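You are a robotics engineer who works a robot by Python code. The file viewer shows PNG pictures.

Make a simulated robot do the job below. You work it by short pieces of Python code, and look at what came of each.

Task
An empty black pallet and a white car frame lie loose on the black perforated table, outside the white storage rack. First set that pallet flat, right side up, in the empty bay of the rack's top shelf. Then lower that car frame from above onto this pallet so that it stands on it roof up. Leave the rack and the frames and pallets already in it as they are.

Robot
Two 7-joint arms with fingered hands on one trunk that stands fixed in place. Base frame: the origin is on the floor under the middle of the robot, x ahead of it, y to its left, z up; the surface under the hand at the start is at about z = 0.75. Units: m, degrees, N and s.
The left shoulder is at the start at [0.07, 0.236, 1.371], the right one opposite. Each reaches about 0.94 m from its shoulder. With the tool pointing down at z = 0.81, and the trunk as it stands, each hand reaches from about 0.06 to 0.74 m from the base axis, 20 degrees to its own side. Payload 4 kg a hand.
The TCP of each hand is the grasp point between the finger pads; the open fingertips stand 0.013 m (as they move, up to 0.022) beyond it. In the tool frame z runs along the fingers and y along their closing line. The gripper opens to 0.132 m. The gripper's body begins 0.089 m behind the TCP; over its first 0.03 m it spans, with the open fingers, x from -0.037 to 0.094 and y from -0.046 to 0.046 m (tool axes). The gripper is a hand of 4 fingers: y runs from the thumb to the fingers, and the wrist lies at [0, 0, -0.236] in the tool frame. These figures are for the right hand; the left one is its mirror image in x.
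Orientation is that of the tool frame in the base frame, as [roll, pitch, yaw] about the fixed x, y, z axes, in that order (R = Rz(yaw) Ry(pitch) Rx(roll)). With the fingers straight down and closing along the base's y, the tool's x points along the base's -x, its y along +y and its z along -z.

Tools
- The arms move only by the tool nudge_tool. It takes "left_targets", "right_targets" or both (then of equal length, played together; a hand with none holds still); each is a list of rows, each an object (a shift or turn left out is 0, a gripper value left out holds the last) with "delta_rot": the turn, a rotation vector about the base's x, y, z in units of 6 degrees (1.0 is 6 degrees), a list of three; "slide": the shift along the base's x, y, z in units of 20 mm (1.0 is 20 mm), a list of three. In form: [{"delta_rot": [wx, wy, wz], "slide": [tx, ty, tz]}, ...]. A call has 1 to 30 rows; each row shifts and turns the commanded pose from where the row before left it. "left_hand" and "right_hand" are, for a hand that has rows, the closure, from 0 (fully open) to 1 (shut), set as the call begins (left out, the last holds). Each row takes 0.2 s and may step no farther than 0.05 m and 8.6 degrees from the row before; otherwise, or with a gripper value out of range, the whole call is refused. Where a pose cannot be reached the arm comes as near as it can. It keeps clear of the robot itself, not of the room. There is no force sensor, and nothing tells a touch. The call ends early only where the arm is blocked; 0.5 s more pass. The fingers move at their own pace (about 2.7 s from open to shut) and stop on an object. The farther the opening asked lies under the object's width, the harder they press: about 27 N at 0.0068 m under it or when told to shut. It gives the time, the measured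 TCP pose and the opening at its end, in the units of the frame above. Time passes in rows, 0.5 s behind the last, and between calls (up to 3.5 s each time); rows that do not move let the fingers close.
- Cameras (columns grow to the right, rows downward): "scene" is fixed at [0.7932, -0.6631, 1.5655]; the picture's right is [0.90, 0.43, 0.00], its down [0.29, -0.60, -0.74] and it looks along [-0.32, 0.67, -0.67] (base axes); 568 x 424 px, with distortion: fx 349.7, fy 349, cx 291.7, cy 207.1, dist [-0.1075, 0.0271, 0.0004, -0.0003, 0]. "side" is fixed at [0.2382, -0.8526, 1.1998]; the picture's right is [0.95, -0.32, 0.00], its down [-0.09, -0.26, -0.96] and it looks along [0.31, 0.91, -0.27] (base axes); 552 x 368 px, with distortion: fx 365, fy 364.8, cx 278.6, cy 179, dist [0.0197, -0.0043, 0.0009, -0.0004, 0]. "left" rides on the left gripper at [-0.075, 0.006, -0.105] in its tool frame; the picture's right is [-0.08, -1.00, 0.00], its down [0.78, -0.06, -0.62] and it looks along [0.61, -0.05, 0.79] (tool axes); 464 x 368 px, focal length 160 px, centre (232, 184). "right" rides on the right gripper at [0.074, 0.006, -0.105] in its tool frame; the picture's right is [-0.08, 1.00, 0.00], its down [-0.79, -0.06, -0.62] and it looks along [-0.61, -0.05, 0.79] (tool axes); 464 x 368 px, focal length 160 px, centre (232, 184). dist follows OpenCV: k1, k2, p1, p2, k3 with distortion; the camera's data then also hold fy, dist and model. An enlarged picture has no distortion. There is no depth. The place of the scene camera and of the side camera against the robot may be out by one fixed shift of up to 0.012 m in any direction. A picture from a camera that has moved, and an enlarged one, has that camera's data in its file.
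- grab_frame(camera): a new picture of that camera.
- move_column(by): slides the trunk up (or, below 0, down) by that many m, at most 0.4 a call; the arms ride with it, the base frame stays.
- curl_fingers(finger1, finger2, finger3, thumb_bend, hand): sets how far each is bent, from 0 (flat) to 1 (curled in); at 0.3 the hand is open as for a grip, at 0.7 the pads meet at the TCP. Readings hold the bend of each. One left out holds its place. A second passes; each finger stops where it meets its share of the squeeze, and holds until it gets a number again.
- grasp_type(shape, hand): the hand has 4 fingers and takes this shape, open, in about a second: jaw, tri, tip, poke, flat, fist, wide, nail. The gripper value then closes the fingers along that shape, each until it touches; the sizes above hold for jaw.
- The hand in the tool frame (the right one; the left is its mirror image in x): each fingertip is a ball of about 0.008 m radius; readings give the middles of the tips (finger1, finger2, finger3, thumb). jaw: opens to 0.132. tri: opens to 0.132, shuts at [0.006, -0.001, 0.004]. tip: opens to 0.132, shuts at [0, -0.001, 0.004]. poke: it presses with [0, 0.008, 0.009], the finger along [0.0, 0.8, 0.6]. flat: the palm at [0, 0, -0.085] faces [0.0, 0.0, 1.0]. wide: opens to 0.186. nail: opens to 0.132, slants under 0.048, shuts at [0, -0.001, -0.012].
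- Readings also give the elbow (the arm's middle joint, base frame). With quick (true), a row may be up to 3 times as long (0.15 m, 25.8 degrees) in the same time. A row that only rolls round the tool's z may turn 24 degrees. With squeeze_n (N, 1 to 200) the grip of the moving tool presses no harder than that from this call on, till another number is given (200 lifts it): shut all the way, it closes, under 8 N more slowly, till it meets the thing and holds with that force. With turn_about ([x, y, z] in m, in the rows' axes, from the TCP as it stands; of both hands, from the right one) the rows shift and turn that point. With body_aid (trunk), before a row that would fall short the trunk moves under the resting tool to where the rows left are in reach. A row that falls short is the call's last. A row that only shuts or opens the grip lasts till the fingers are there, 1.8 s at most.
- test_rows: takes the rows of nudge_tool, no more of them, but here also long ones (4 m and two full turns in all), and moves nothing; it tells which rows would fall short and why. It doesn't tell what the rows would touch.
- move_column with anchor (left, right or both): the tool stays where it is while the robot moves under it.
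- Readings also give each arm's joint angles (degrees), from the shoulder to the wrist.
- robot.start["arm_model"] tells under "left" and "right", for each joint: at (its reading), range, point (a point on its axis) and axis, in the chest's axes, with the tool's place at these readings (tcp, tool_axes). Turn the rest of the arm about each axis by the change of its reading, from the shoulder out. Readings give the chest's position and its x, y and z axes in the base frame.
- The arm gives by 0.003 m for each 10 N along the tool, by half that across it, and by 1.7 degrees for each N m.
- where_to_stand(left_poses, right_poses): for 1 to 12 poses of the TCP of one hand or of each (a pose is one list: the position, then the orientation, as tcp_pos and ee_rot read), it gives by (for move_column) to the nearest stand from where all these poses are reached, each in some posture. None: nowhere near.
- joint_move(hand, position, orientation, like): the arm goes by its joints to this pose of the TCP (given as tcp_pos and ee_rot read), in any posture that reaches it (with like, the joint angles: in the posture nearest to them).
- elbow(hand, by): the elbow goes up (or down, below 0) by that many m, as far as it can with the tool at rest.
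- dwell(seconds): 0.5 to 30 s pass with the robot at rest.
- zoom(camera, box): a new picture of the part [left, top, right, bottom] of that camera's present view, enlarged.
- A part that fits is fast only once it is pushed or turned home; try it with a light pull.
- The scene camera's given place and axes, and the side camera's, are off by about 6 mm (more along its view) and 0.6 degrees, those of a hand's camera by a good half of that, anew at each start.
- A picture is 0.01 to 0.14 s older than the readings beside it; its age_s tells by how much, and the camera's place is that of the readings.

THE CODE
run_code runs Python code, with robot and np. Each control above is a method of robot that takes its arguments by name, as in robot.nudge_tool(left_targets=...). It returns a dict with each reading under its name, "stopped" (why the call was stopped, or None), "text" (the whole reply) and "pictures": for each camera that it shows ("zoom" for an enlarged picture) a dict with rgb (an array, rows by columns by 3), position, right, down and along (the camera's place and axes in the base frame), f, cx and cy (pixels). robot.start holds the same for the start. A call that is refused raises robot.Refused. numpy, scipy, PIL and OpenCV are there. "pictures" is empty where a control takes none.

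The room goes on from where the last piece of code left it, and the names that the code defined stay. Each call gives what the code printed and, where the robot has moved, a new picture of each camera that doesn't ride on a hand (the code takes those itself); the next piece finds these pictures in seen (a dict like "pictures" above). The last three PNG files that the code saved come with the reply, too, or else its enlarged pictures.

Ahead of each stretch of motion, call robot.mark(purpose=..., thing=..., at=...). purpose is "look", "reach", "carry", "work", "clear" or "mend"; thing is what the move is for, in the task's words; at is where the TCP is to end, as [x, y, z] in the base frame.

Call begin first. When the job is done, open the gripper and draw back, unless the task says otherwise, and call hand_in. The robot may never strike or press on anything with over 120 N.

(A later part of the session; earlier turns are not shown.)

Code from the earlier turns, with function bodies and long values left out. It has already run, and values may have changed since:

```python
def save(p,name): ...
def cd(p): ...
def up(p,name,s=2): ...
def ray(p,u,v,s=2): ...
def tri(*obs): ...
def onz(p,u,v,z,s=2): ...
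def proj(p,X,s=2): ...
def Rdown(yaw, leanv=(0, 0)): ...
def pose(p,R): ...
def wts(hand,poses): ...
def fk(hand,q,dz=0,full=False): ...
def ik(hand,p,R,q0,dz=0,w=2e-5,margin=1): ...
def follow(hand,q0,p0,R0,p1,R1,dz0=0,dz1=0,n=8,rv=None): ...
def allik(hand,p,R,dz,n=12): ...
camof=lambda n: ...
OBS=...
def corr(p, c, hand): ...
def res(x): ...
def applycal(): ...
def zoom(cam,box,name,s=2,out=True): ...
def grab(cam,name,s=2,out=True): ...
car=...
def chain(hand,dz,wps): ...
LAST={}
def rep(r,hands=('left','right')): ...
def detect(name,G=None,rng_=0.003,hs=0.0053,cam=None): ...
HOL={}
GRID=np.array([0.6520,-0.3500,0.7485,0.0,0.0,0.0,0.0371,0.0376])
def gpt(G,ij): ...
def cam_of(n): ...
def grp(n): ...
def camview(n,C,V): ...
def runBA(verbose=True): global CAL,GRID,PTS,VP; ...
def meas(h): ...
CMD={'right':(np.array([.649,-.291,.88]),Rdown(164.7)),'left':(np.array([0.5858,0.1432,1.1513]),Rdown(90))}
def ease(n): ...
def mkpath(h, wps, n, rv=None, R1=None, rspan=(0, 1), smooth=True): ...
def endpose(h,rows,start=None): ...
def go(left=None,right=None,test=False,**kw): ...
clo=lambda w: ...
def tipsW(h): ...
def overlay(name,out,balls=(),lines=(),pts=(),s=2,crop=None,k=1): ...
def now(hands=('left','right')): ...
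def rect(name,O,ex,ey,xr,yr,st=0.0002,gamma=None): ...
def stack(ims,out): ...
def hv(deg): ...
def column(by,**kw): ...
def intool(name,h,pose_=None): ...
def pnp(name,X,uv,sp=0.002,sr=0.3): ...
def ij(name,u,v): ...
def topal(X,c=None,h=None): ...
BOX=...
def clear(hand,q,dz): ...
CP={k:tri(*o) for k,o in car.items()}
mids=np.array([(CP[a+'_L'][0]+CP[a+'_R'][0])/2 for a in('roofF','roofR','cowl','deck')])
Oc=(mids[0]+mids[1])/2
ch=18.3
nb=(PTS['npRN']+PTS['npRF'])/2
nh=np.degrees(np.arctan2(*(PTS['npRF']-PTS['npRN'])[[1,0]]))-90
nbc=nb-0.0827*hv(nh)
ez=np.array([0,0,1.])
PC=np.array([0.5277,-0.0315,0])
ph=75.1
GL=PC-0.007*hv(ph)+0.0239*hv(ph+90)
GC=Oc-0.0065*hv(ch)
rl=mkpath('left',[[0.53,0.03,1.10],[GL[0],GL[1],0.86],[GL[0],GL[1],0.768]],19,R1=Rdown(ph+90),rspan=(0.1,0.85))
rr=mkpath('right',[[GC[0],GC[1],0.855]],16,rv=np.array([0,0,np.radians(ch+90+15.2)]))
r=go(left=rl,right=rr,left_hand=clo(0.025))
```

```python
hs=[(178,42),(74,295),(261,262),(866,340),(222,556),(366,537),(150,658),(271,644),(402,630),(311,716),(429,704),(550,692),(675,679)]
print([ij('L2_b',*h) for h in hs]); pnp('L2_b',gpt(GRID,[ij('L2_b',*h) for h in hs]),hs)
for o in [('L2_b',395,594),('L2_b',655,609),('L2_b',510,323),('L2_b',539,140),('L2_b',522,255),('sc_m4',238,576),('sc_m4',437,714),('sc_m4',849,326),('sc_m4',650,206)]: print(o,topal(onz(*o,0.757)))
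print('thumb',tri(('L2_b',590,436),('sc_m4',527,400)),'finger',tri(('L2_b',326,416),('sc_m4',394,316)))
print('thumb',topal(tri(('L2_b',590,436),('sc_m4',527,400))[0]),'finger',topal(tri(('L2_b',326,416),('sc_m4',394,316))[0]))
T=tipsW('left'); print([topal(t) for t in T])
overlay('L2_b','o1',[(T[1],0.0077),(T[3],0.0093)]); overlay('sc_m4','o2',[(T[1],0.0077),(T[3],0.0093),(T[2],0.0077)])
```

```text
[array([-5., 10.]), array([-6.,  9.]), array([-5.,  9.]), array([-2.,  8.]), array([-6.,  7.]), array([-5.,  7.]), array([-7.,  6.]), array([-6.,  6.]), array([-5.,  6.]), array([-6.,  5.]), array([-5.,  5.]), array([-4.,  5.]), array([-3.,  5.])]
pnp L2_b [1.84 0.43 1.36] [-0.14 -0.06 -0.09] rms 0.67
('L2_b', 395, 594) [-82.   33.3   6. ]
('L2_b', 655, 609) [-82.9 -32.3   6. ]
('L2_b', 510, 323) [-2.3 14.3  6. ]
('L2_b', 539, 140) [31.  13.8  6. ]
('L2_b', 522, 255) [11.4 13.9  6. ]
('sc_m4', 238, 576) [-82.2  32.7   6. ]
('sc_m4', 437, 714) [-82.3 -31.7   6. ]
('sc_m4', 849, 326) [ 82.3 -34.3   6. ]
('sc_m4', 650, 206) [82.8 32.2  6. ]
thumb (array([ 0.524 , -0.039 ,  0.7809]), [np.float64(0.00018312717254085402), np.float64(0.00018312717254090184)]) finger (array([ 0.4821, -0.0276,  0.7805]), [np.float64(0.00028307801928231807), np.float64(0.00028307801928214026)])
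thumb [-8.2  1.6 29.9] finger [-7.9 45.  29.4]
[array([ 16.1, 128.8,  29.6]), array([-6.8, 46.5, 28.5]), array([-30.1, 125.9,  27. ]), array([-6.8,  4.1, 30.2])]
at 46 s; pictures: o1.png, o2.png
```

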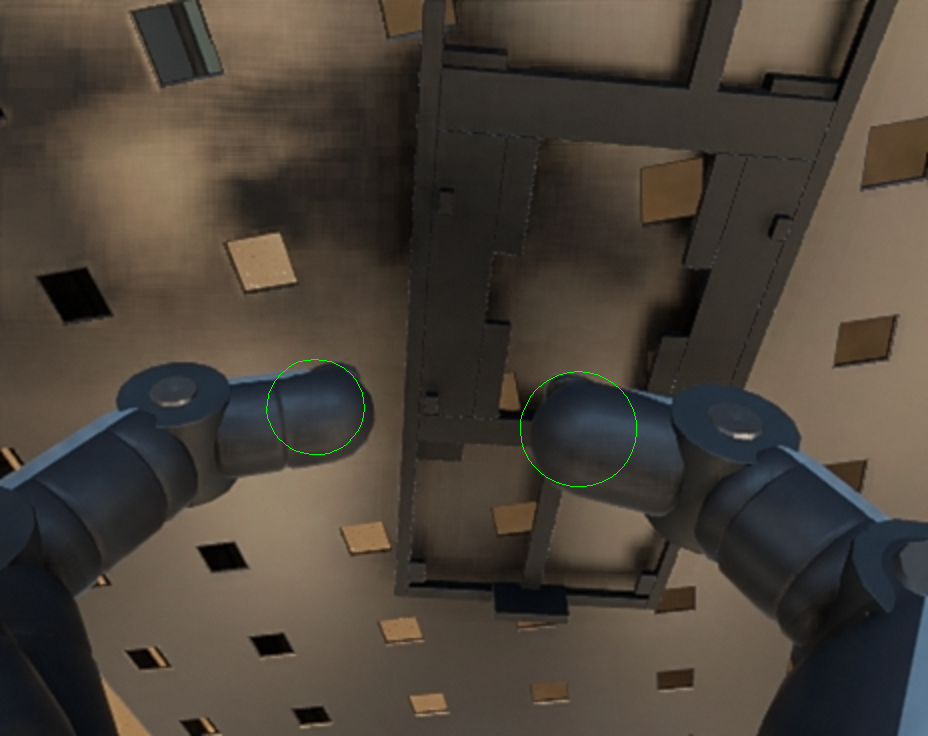

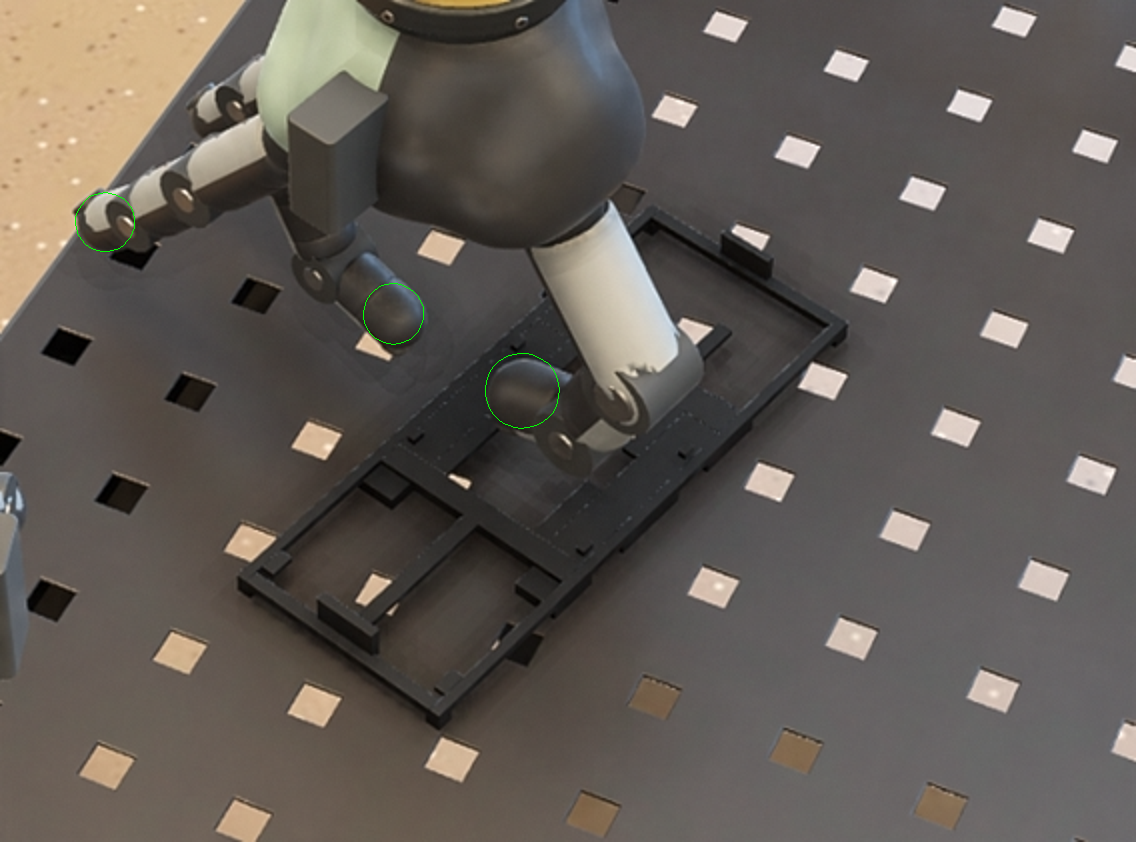

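```python
tgt=CMD['left'][0]+0.001*hv(ph)-0.0003*hv(ph+90)+[0,0,-0.019]
r=go(left=mkpath('left',[tgt],4))
r=go(left=[{'slide':[0,0,0]}]*3,left_hand=1.0,squeeze_n=5)
zoom('left',[174,140,294,235],'L3_b')
robot.mark(purpose='carry',thing='empty black pallet',at=[0.669,0.289,1.037])
r=go(left=[{'slide':[0,0,d/0.02]} for d in(0.002,0.002,0.003,0.004,0.004)])
zoom('left',[174,140,294,235],'L4_b'); zoom('scene',[255,215,350,286],'sc_m5')
```

```text
t 47.4 stopped None
left [0.5041, -0.03, 0.7504] [179.8, 0.1, -105.2] w 0.0248 q [68.5, -7.3, -123.1, 52.6, -53.7, -0.4, -39.0] 
   tips [[-0.0229, 0.103, -0.0121], [-0.0004, 0.0205, -0.0112], [0.0233, 0.0998, -0.0096], [-0.0007, -0.0219, -0.013]] [0.01, 0.68, 0.03, 0.51]
chest [0.0054, -0.002, 1.3732]
  cmd [ 0.5034 -0.0312  0.749 ] err mm [0.7 1.2 1.4] deg [ 0.15  0.17 -0.3 ]
t 49.2 stopped None
left [0.5018, -0.0295, 0.7524] [179.2, 0.0, -105.3] w 0.0122 q [68.6, -7.5, -123.0, 52.3, -54.1, 0.4, -39.2] 
   tips [[-0.0231, 0.0911, -0.0032], [-0.0007, 0.0129, -0.0106], [0.0226, 0.091, -0.0033], [0.0002, -0.0176, -0.0127]] [0.14, 0.72, 0.11, 0.55]
chest [0.0043, -0.0035, 1.3749]
  cmd [ 0.5034 -0.0312  0.749 ] err mm [-1.6  1.7  3.4] deg [ 0.21  0.77 -0.4 ]
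t 50.7 stopped None
left [0.5012, -0.0287, 0.7637] [179.9, 0.1, -105.2] w 0.0119 q [70.3, -5.8, -121.9, 56.7, -54.8, -1.5, -37.5] 
   tips [[-0.0226, 0.0841, 0.0008], [-0.0007, 0.0129, -0.0106], [0.0226, 0.091, -0.0033], [0.0, -0.0166, -0.0111]] [0.21, 0.72, 0.12, 0.55]
chest [0.0057, -0.0015, 1.3755]
  cmd [ 0.5034 -0.0312  0.764 ] err mm [-2.2  2.5 -0.3] deg [ 0.12  0.07 -0.3 ]
at 51 s; pictures: scene, side, L3_b.png, L4_b.png, sc_m5.png
```

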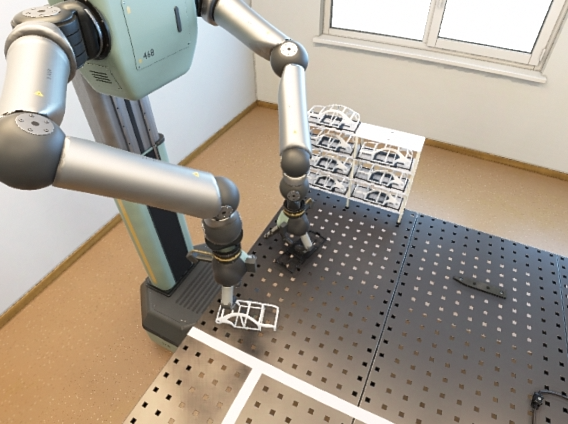

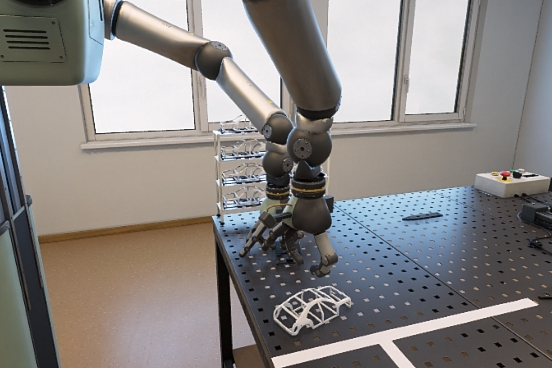

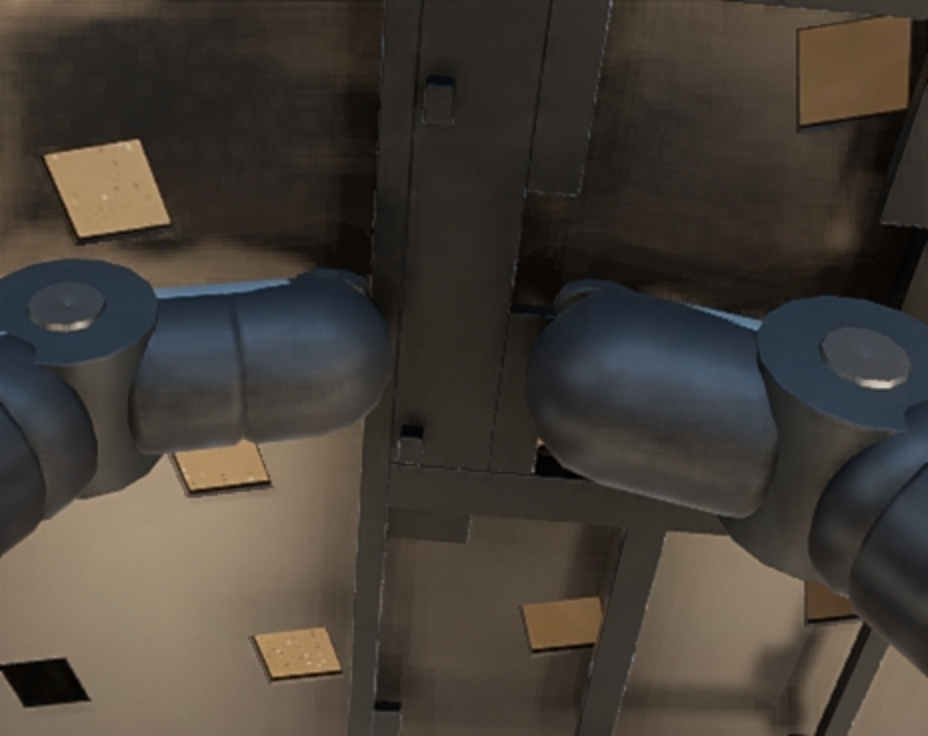

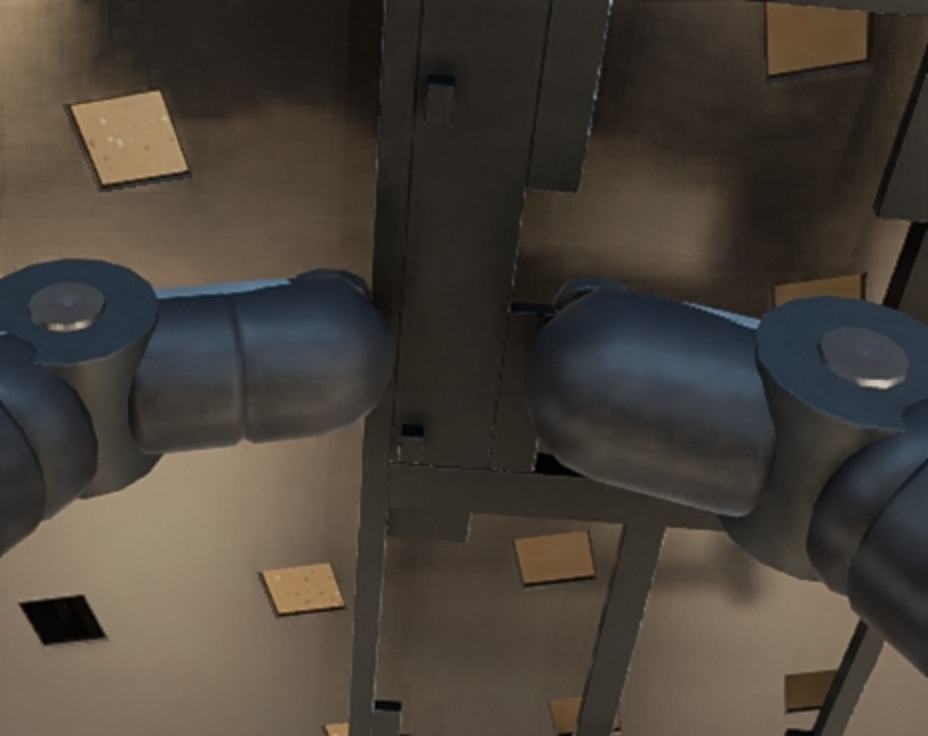

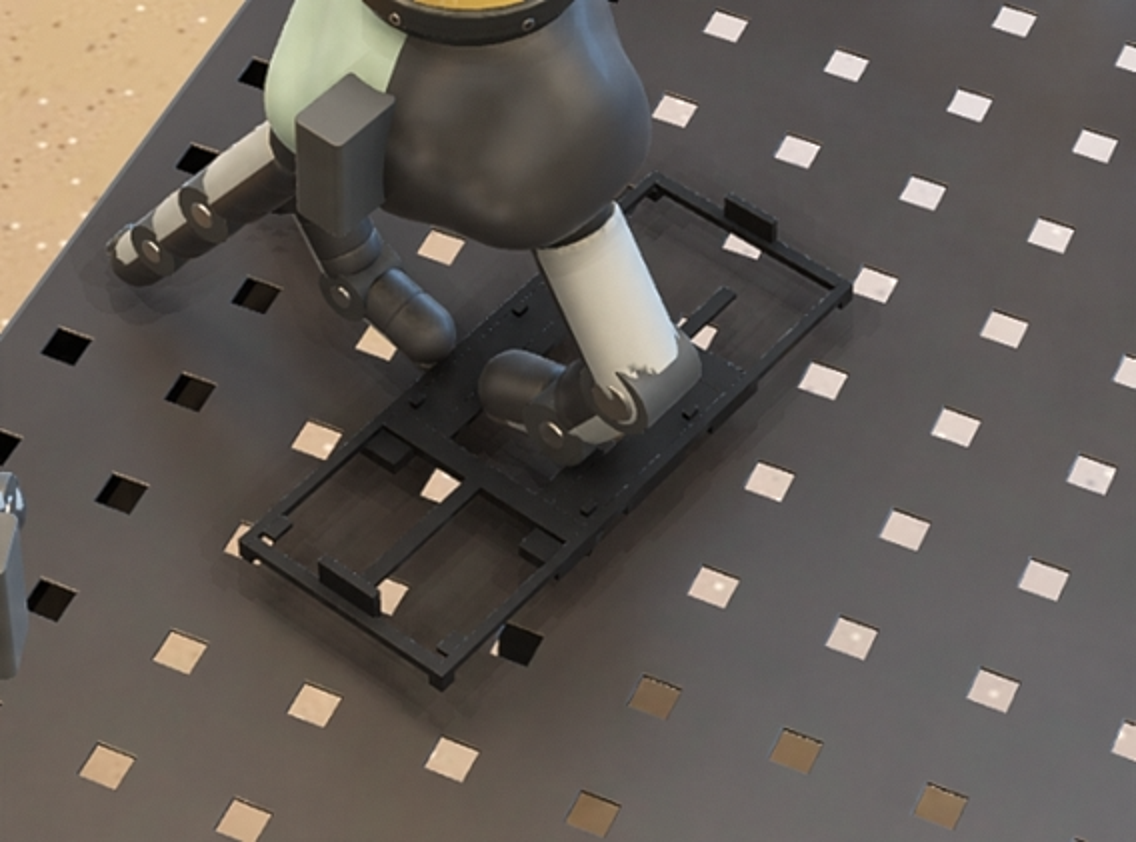

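```python
rows=mkpath('left',[[0.515,-0.025,0.83],[0.665,0.06,1.085],[0.672,0.2884,1.088],[0.670,0.2884,1.063]],29,R1=Rdown(90),rspan=(0.1,0.62))
# clearance of the carried pallet and spare fingers from the rack along the way
p,R=CMD['left']; worst=9
loc=np.array([[x,y,0.001] for x in np.linspace(-0.09,0.076,9) for y in(-0.057,0.009)]+[[x,y,0.012] for x in(-0.031,0.031) for y in(0.085,0.111)])
for k,row in enumerate(rows):
    p,R=endpose('left',[row],(p,R)); S=p+R.apply(loc)
    d=min(np.linalg.norm(np.maximum(np.maximum(np.array(lo)-S,S-np.array(hi)),0),axis=1).min() for lo,hi in BOX); print(k,p.round(3),round(d,3),end=' | ')
go(left=rows,test=True)
```

```text
0 [ 0.505 -0.03   0.772] 0.159 | 1 [ 0.507 -0.029  0.783] 0.158 | 2 [ 0.509 -0.028  0.796] 0.157 | 3 [ 0.512 -0.027  0.811] 0.157 | 4 [ 0.517 -0.024  0.827] 0.157 | 5 [ 0.524 -0.02   0.845] 0.155 | 6 [ 0.534 -0.014  0.862] 0.143 | 7 [ 0.545 -0.008  0.881] 0.13 | 8 [ 0.557 -0.001  0.902] 0.118 | 9 [0.57  0.006 0.923] 0.107 | 10 [0.583 0.013 0.945] 0.096 | 11 [0.596 0.021 0.968] 0.085 | 12 [0.61  0.029 0.991] 0.075 | 13 [0.624 0.037 1.015] 0.066 | 14 [0.638 0.045 1.039] 0.058 | 15 [0.651 0.057 1.061] 0.047 | 16 [0.661 0.078 1.077] 0.036 | 17 [0.666 0.104 1.085] 0.032 | 18 [0.667 0.13  1.086] 0.033 | 19 [0.668 0.156 1.086] 0.033 | 20 [0.669 0.18  1.087] 0.034 | 21 [0.669 0.203 1.087] 0.023 | 22 [0.67  0.225 1.087] 0.018 | 23 [0.671 0.244 1.087] 0.019 | 24 [0.671 0.261 1.088] 0.019 | 25 [0.672 0.277 1.088] 0.02 | 26 [0.671 0.287 1.082] 0.018 | 27 [0.671 0.288 1.071] 0.017 | 28 [0.67  0.288 1.063] 0.016 | left_targets 29 max step 0.0288 5.0
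every row is in reach
left fingertips at the last pose, as now bent (base frame): [[0.691, 0.373, 1.062], [0.668, 0.302, 1.074], [0.645, 0.38, 1.066], [0.668, 0.272, 1.075]]
at 51 s; pictures: scene, side
```

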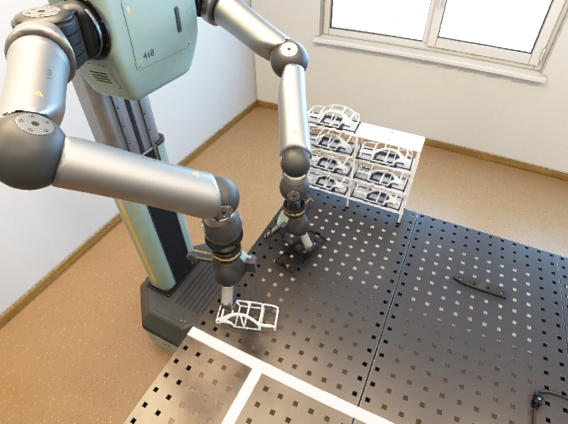

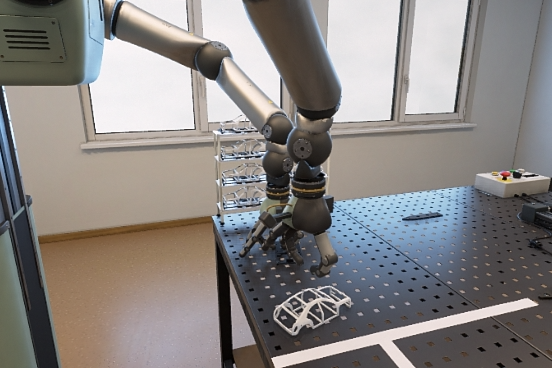

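```python
r=go(left=rows)
grab('left','L5'); zoom('scene',[335,95,430,166],'sc_b1'); zoom('left',[150,150,330,290],'L5_b')
```

```text
t 57.6 stopped None
left [0.6666, 0.2894, 1.0641] [179.7, -0.2, -179.9] w 0.0118 q [108.4, 24.2, -131.6, 63.5, -66.4, 29.5, -140.5] 
   tips [[-0.0226, 0.0841, 0.0008], [-0.0007, 0.0129, -0.0106], [0.0226, 0.091, -0.0033], [0.0, -0.0166, -0.0111]] [0.2, 0.72, 0.12, 0.55]
chest [0.0055, 0.0007, 1.371]
  cmd [0.67   0.2884 1.063 ] err mm [-3.4  1.   1.1] deg [0.3 0.2 0.1]
at 58 s; pictures: scene, side, L5.png, sc_b1.png, L5_b.png
```

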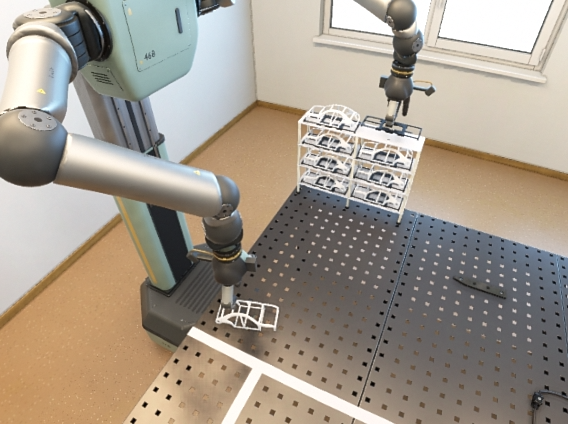

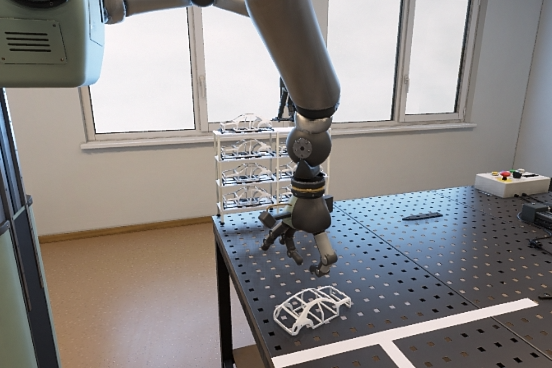

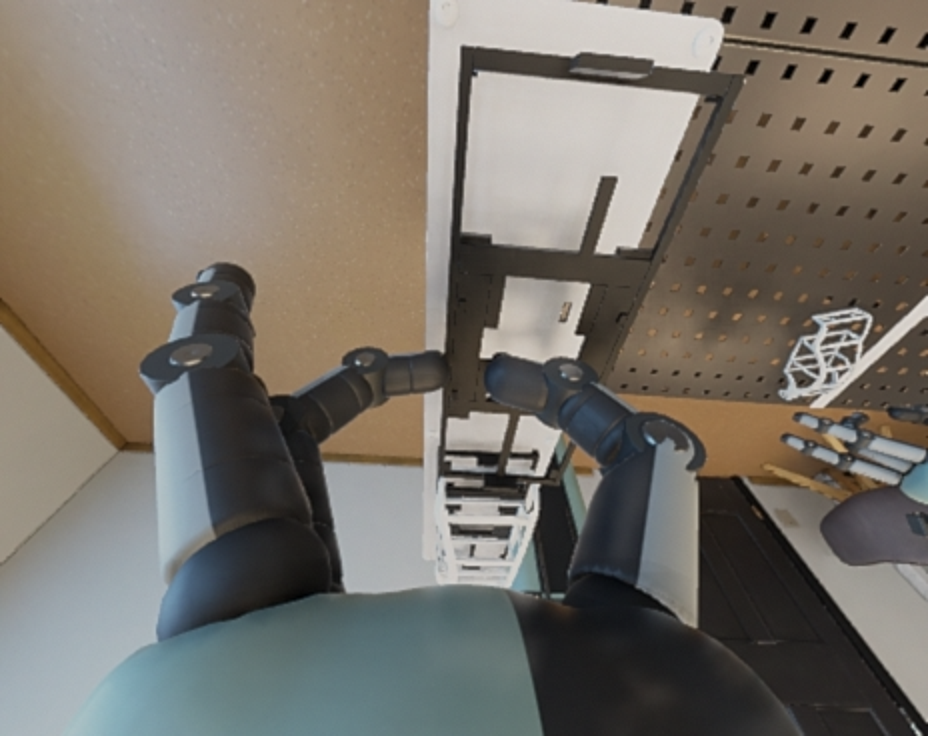

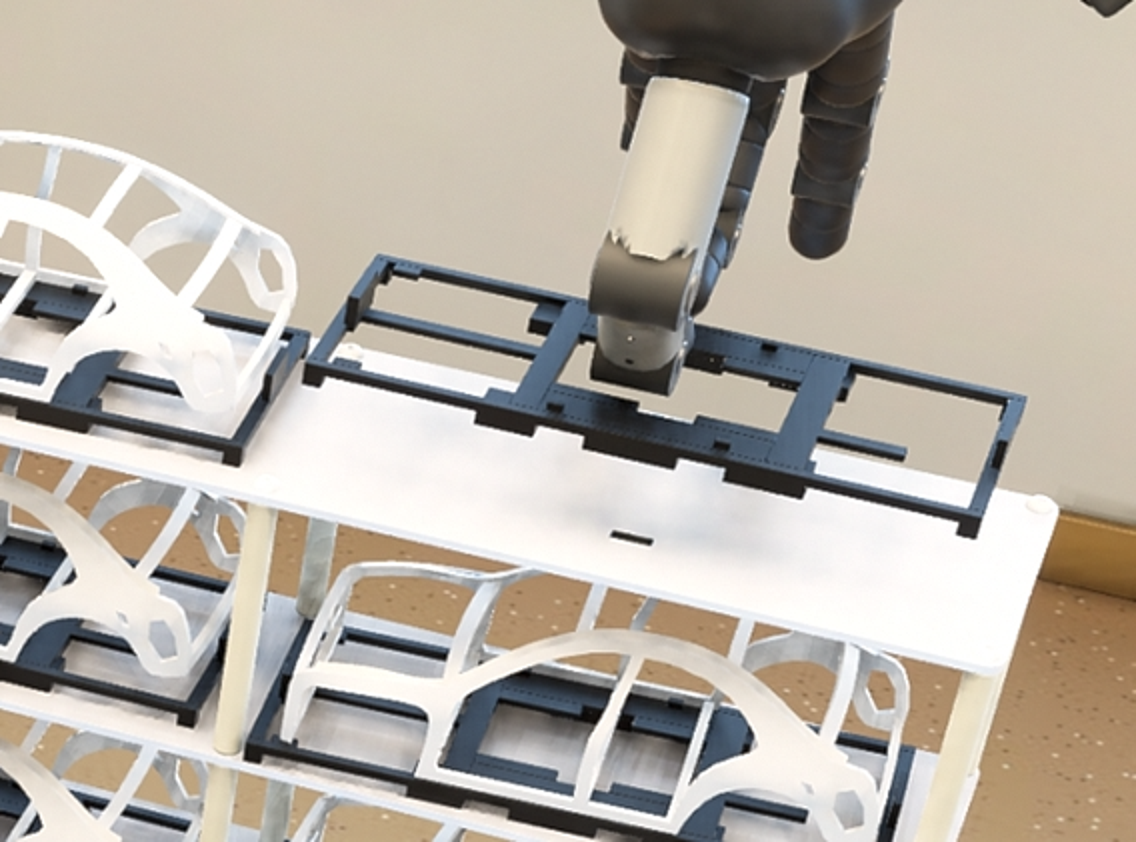

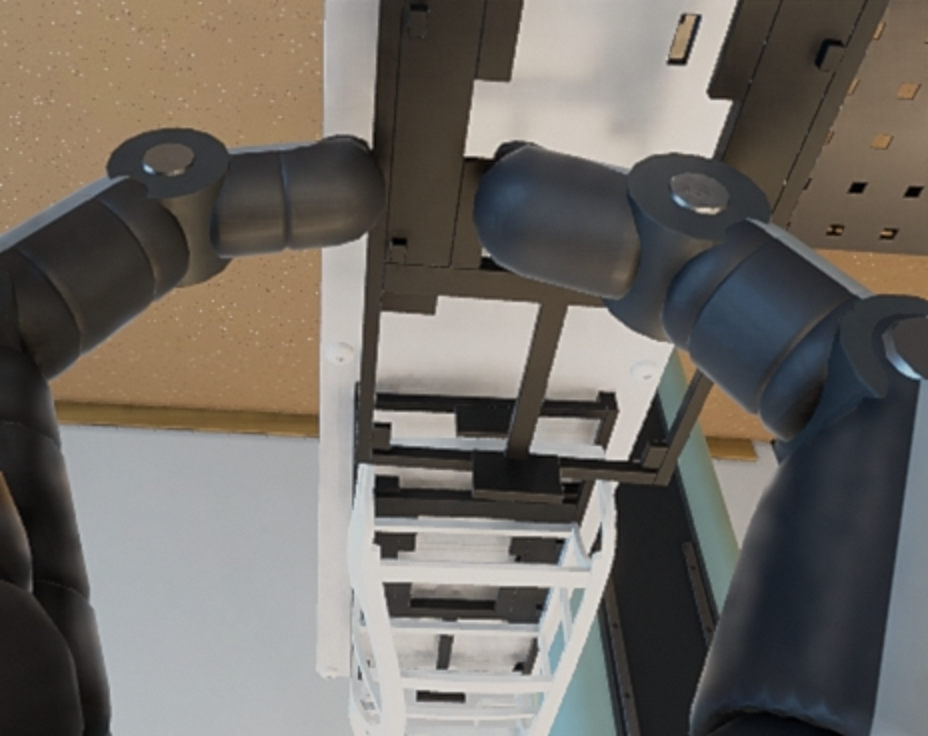

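```python
zoom('left',[205,0,385,140],'L5_a'); zoom('side',[240,100,332,162],'si_b1')
```

```text
at 58 s; pictures: L5_a.png, si_b1.png
```

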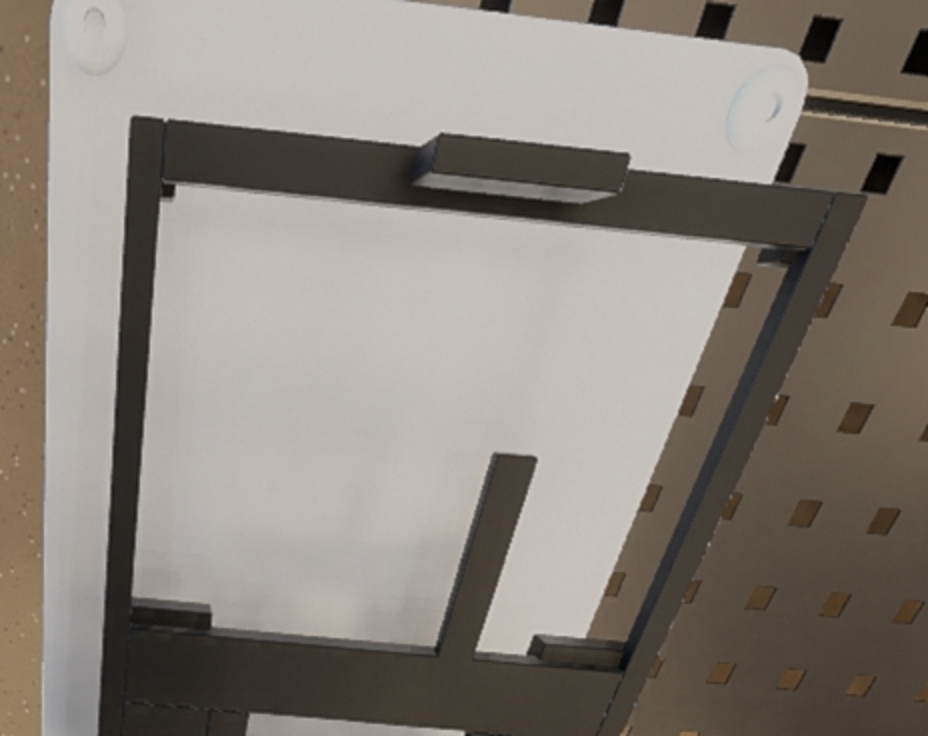

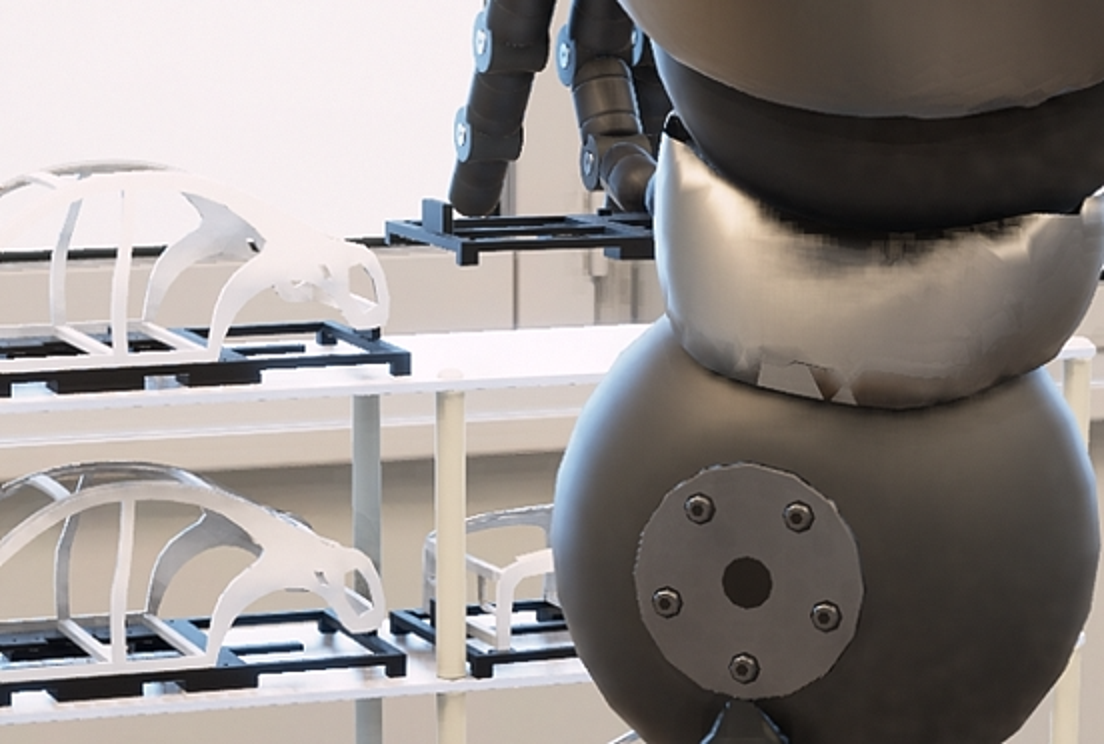

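```python
OBS['postFR'].append(('L5_a',94,20)); OBS['postNM'].append(('L5_b',647,375)); OBS['slotN'].append(('L5_b',684,39)); OBS['npRN'].append(('L5_b',617,400))
OBS['postNR']=[('sc_top2',927,570),('si_top2',897,341),('L5_a',769,106)]
OBS['postFM']=[('sc_top2',292,267),('L5_b',342,355),('L0_nb',211,5)]
OBS['hRL']=[('L5_a',132,116),('sc_b1',1027,397)]
OBS['hRR']=[('L5_a',867,196),('sc_b1',979,517)]
OBS['hFR']=[('L5_b',669,486),('sc_b1',303,363),('si_b1',459,239)]
OBS['hFL']=[('sc_b1',380,254),('si_b1',386,223)]
for n in('L5_a','L5_b'):
    h=detect(n,rng_=0.002); print(n,len(h)); HOL[n]=h
for n in('R2_a','R2_b'): HOL.pop(n,None)
runBA()
```

```text
L5_a 6
L5_b 0
cost 76.61624679534465 569 
CAL {'scene': array([-0.0032,  0.003 , -0.002 , -0.2649, -0.2826, -0.1866]), 'side': array([-0.0083, -0.0018,  0.0052, -0.0463,  0.127 ,  0.0503]), 'left': array([-0.0006, -0.0004, -0.0028,  0.042 ,  0.1476, -0.0355]), 'right': array([-0.0002, -0.0006,  0.0019, -0.212 , -0.1609, -0.0714])} 
GRID [ 0.654  -0.35    0.7506 -0.0013 -0.0018 -0.1238  0.0368  0.0375] [0.0009 0.0009 0.0018 0.0285 0.0288 0.1173 0.0001 0.0001] 
VP {'L0': array([-0.0001, -0.0003, -0.0001,  0.0824, -0.0043, -0.0401]), 'L5': array([ 0.0001,  0.0003, -0.0001, -0.0764,  0.0189,  0.0362]), 'R0': array([-0.0001,  0.    , -0.    , -0.0008, -0.005 , -0.0137]), 'R1': array([ 0.0001, -0.0001,  0.0001, -0.0193, -0.0107,  0.0064])}
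sc_pal 13 0.36; sc_car 12 0.32; sc_tab 11 0.6; si_pal 10 0.84; si_car 6 0.98; si_tab 43 0.31; si_rackfoot 11 0.31; L0_obj 18 0.26; R0_car 19 0.14; R0_pal 26 0.15; R1_a 5 0.31; R1_b 10 0.51; L5_a 6 0.12; 
FL [ 0.5981 -0.363   0.7567]
FR [ 0.6613 -0.3802  0.7571]
RL [ 0.6421 -0.203   0.7561]
RR [ 0.7055 -0.2204  0.7562]
slotN [0.6765 0.2423 1.0375]
slotF [0.6766 0.2886 1.0374]
postNM [0.5863 0.2266 1.0388]
postFR [0.7667 0.3015 1.0387]
npRN [0.5779 0.2321 1.0426]
npRF [0.5761 0.2975 1.0439]
postNL [0.4015 0.2269 1.0383]
tape1 [ 0.5675 -0.3966  0.7515]
tape2 [ 0.5932 -0.3966  0.7516]
sillR [ 0.4738 -0.3234  0.7501]
postNR [0.7663 0.2257 1.0386]
postFM [0.5862 0.3018 1.0392]
hRL [0.7561 0.2963 1.0686]
hRR [0.7562 0.2304 1.0703]
hFR [0.5903 0.2298 1.0724]
hFL [0.5914 0.2972 1.0698]
at 58 s; pictures: none, as the robot has not moved
```

```python
c=CMD['left'][0]; robot.mark(purpose='carry',thing='empty black pallet',at=[0.672,0.289,1.037])
rows=mkpath('left',[c+[0.003,0.0005,-0.012],c+[0.003,0.0005,-0.0235]],4,rv=np.radians([1.5,-0.5,0]),rspan=(0,0.75))+[{'slide':[0,0,-0.0017/0.02]},{'slide':[0,0,-0.001/0.02]}]
r=go(left=rows)
zoom('left',[205,0,385,140],'L6_a'); zoom('side',[240,100,332,162],'si_b2'); zoom('scene',[335,95,430,166],'sc_b2')
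```

```text
t 58.8 stopped None
left [0.6719, 0.2893, 1.0379] [178.4, 0.3, -179.9] w 0.012 q [104.2, 23.5, -129.4, 60.8, -66.6, 25.8, -141.5] 
   tips [[-0.0226, 0.0841, 0.0008], [-0.0007, 0.0129, -0.0106], [0.0226, 0.091, -0.0033], [0.0003, -0.0169, -0.0136]] [0.2, 0.72, 0.12, 0.55]
chest [0.0062, -0.0002, 1.3727]
  cmd [0.673  0.2889 1.0368] err mm [-1.1  0.4  1.1] deg [0.1  0.2  0.11]
at 59 s; pictures: scene, side, L6_a.png, si_b2.png, sc_b2.png
```

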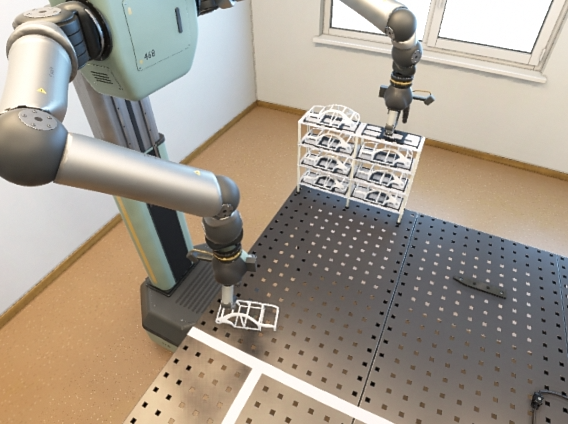

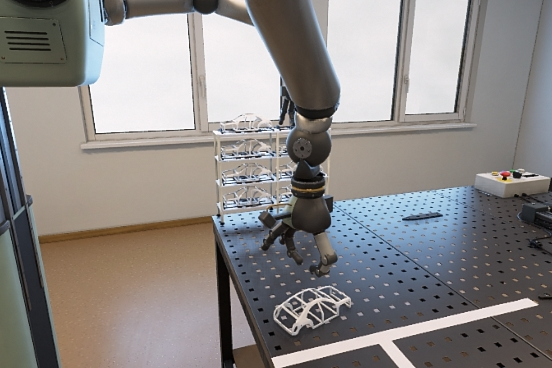

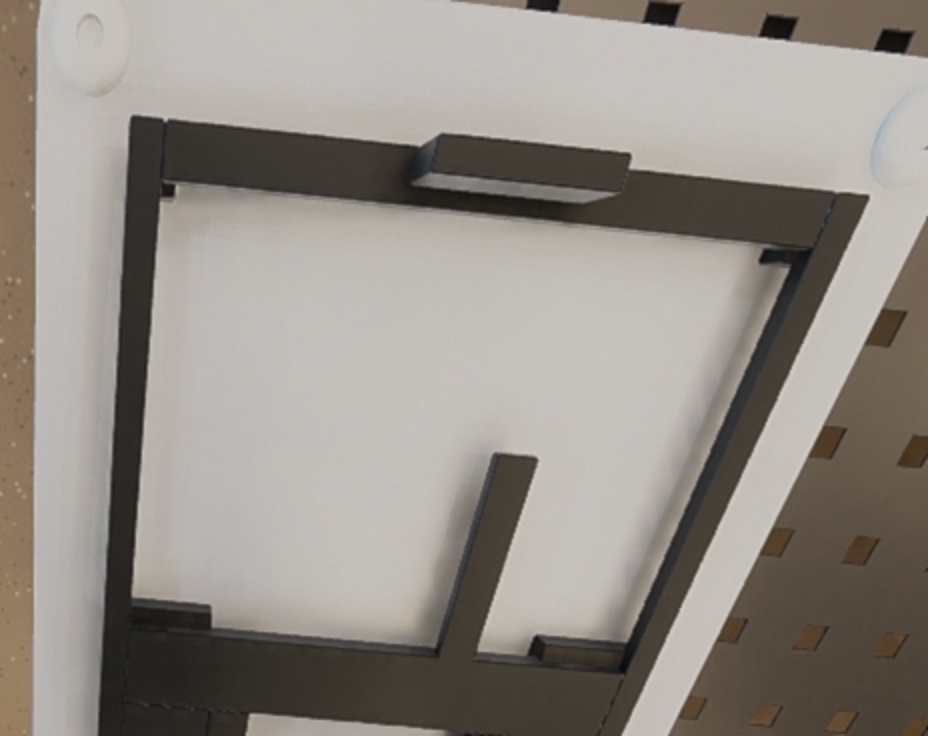

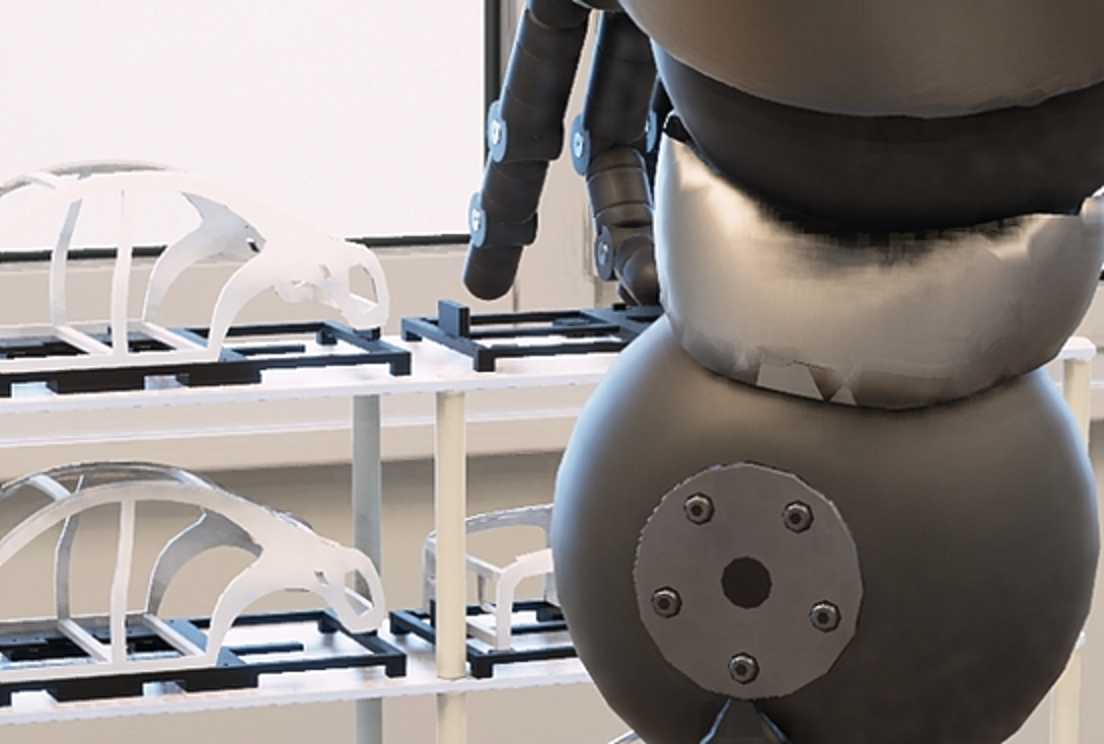

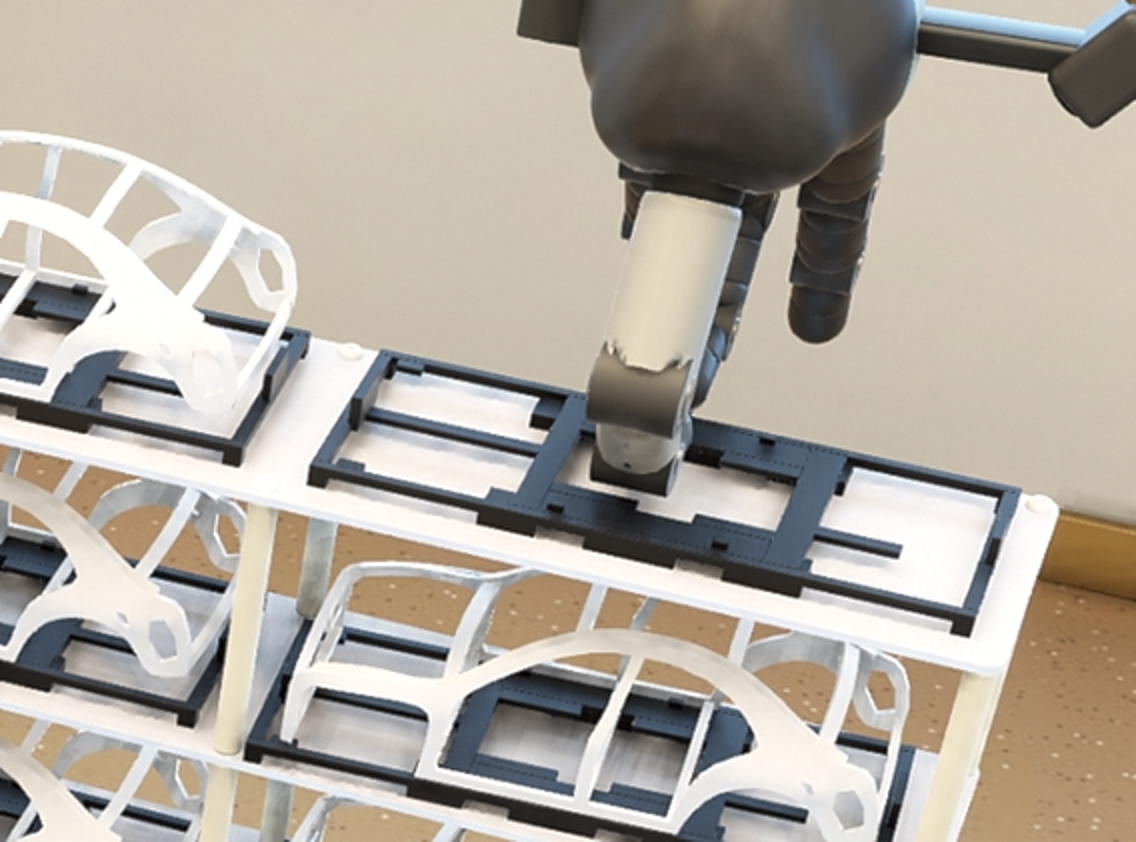

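```python
print('FR',tri(('sc_b2',309,466),('si_b2',475,346)),'FL',tri(('sc_b2',381,349),('si_b2',402,319)))
print('nbRN',tri(('sc_b2',241,449),('si_b2',411,353)))
print('foot FR',tri(('sc_b2',308,483),('si_b2',475,371)),'foot nb',tri(('sc_b2',240,465),('si_b2',411,374)))
print('RR',tri(('sc_b2',973,616),('L6_a',869,196)),'RL',tri(('sc_b2',1020,490),('L6_a',132,116)))
```

```text
FR (array([0.5954, 0.2311, 1.044 ]), [np.float64(0.000683879132261454), np.float64(0.0006838791322614427)]) FL (array([0.5958, 0.297 , 1.0434]), [np.float64(0.00024298279966882574), np.float64(0.0002429827996688149)])
nbRN (array([0.5776, 0.2317, 1.0434]), [np.float64(2.8402459848819932e-05), np.float64(2.8402459848720914e-05)])
foot FR (array([0.5957, 0.233 , 1.0376]), [np.float64(0.00015757699300718766), np.float64(0.0001575769930067713)]) foot nb (array([0.5778, 0.2329, 1.0379]), [np.float64(0.00021507864754259352), np.float64(0.0002150786475424551)])
RR (array([0.761 , 0.2318, 1.0435]), [np.float64(7.217961751894635e-05), np.float64(7.217961751916669e-05)]) RL (array([0.7611, 0.2984, 1.0424]), [np.float64(0.00016710845263286816), np.float64(0.00016710845263267417)])
at 59 s; pictures: none, as the robot has not moved
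```

```python
c=CMD['left'][0]; robot.mark(purpose='clear',thing='empty black pallet',at=[c[0],c[1]-0.01,1.11])
r=go(left=[{'slide':[0,0,0]}],left_hand=clo(0.020))
zoom('left',[174,140,294,235],'L7_b')
if LAST['left_width']>0.017:
    r=go(left=mkpath('left',[c+[0,0,0.025],c+[-0.003,-0.02,0.075]],7,R1=Rdown(90),rspan=(0.4,1)))
zoom('scene',[335,95,430,166],'sc_b3'); zoom('left',[195,35,345,215],'L8_a')
```

```text
t 60.3 stopped None
left [0.6717, 0.2894, 1.0379] [178.5, 0.5, -180.0] w 0.0198 q [104.1, 23.5, -129.4, 60.7, -66.5, 25.8, -141.5] 
   tips [[-0.0238, 0.0971, -0.0088], [-0.0001, 0.0183, -0.0115], [0.0234, 0.098, -0.0096], [-0.0004, -0.0202, -0.013]] [0.07, 0.7, 0.06, 0.53]
chest [0.0064, -0.0002, 1.3726]
  cmd [0.673  0.2889 1.0368] err mm [-1.3  0.5  1.1] deg [-0.   -0.    0.01]
t 62.2 stopped None
left [0.6668, 0.2695, 1.1121] [179.8, -0.1, -179.9] w 0.0198 q [111.5, 23.2, -127.6, 63.4, -72.7, 29.9, -141.6] 
   tips [[-0.0224, 0.1027, -0.0127], [-0.0001, 0.0183, -0.0115], [0.0235, 0.1031, -0.0122], [-0.0004, -0.0202, -0.013]] [0.02, 0.7, 0.01, 0.53]
chest [0.0063, -0.0004, 1.3726]
  cmd [0.67   0.2689 1.1118] err mm [-3.2  0.6  0.3] deg [0.2 0.1 0.1]
at 62 s; pictures: scene, side, L7_b.png, sc_b3.png, L8_a.png
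```

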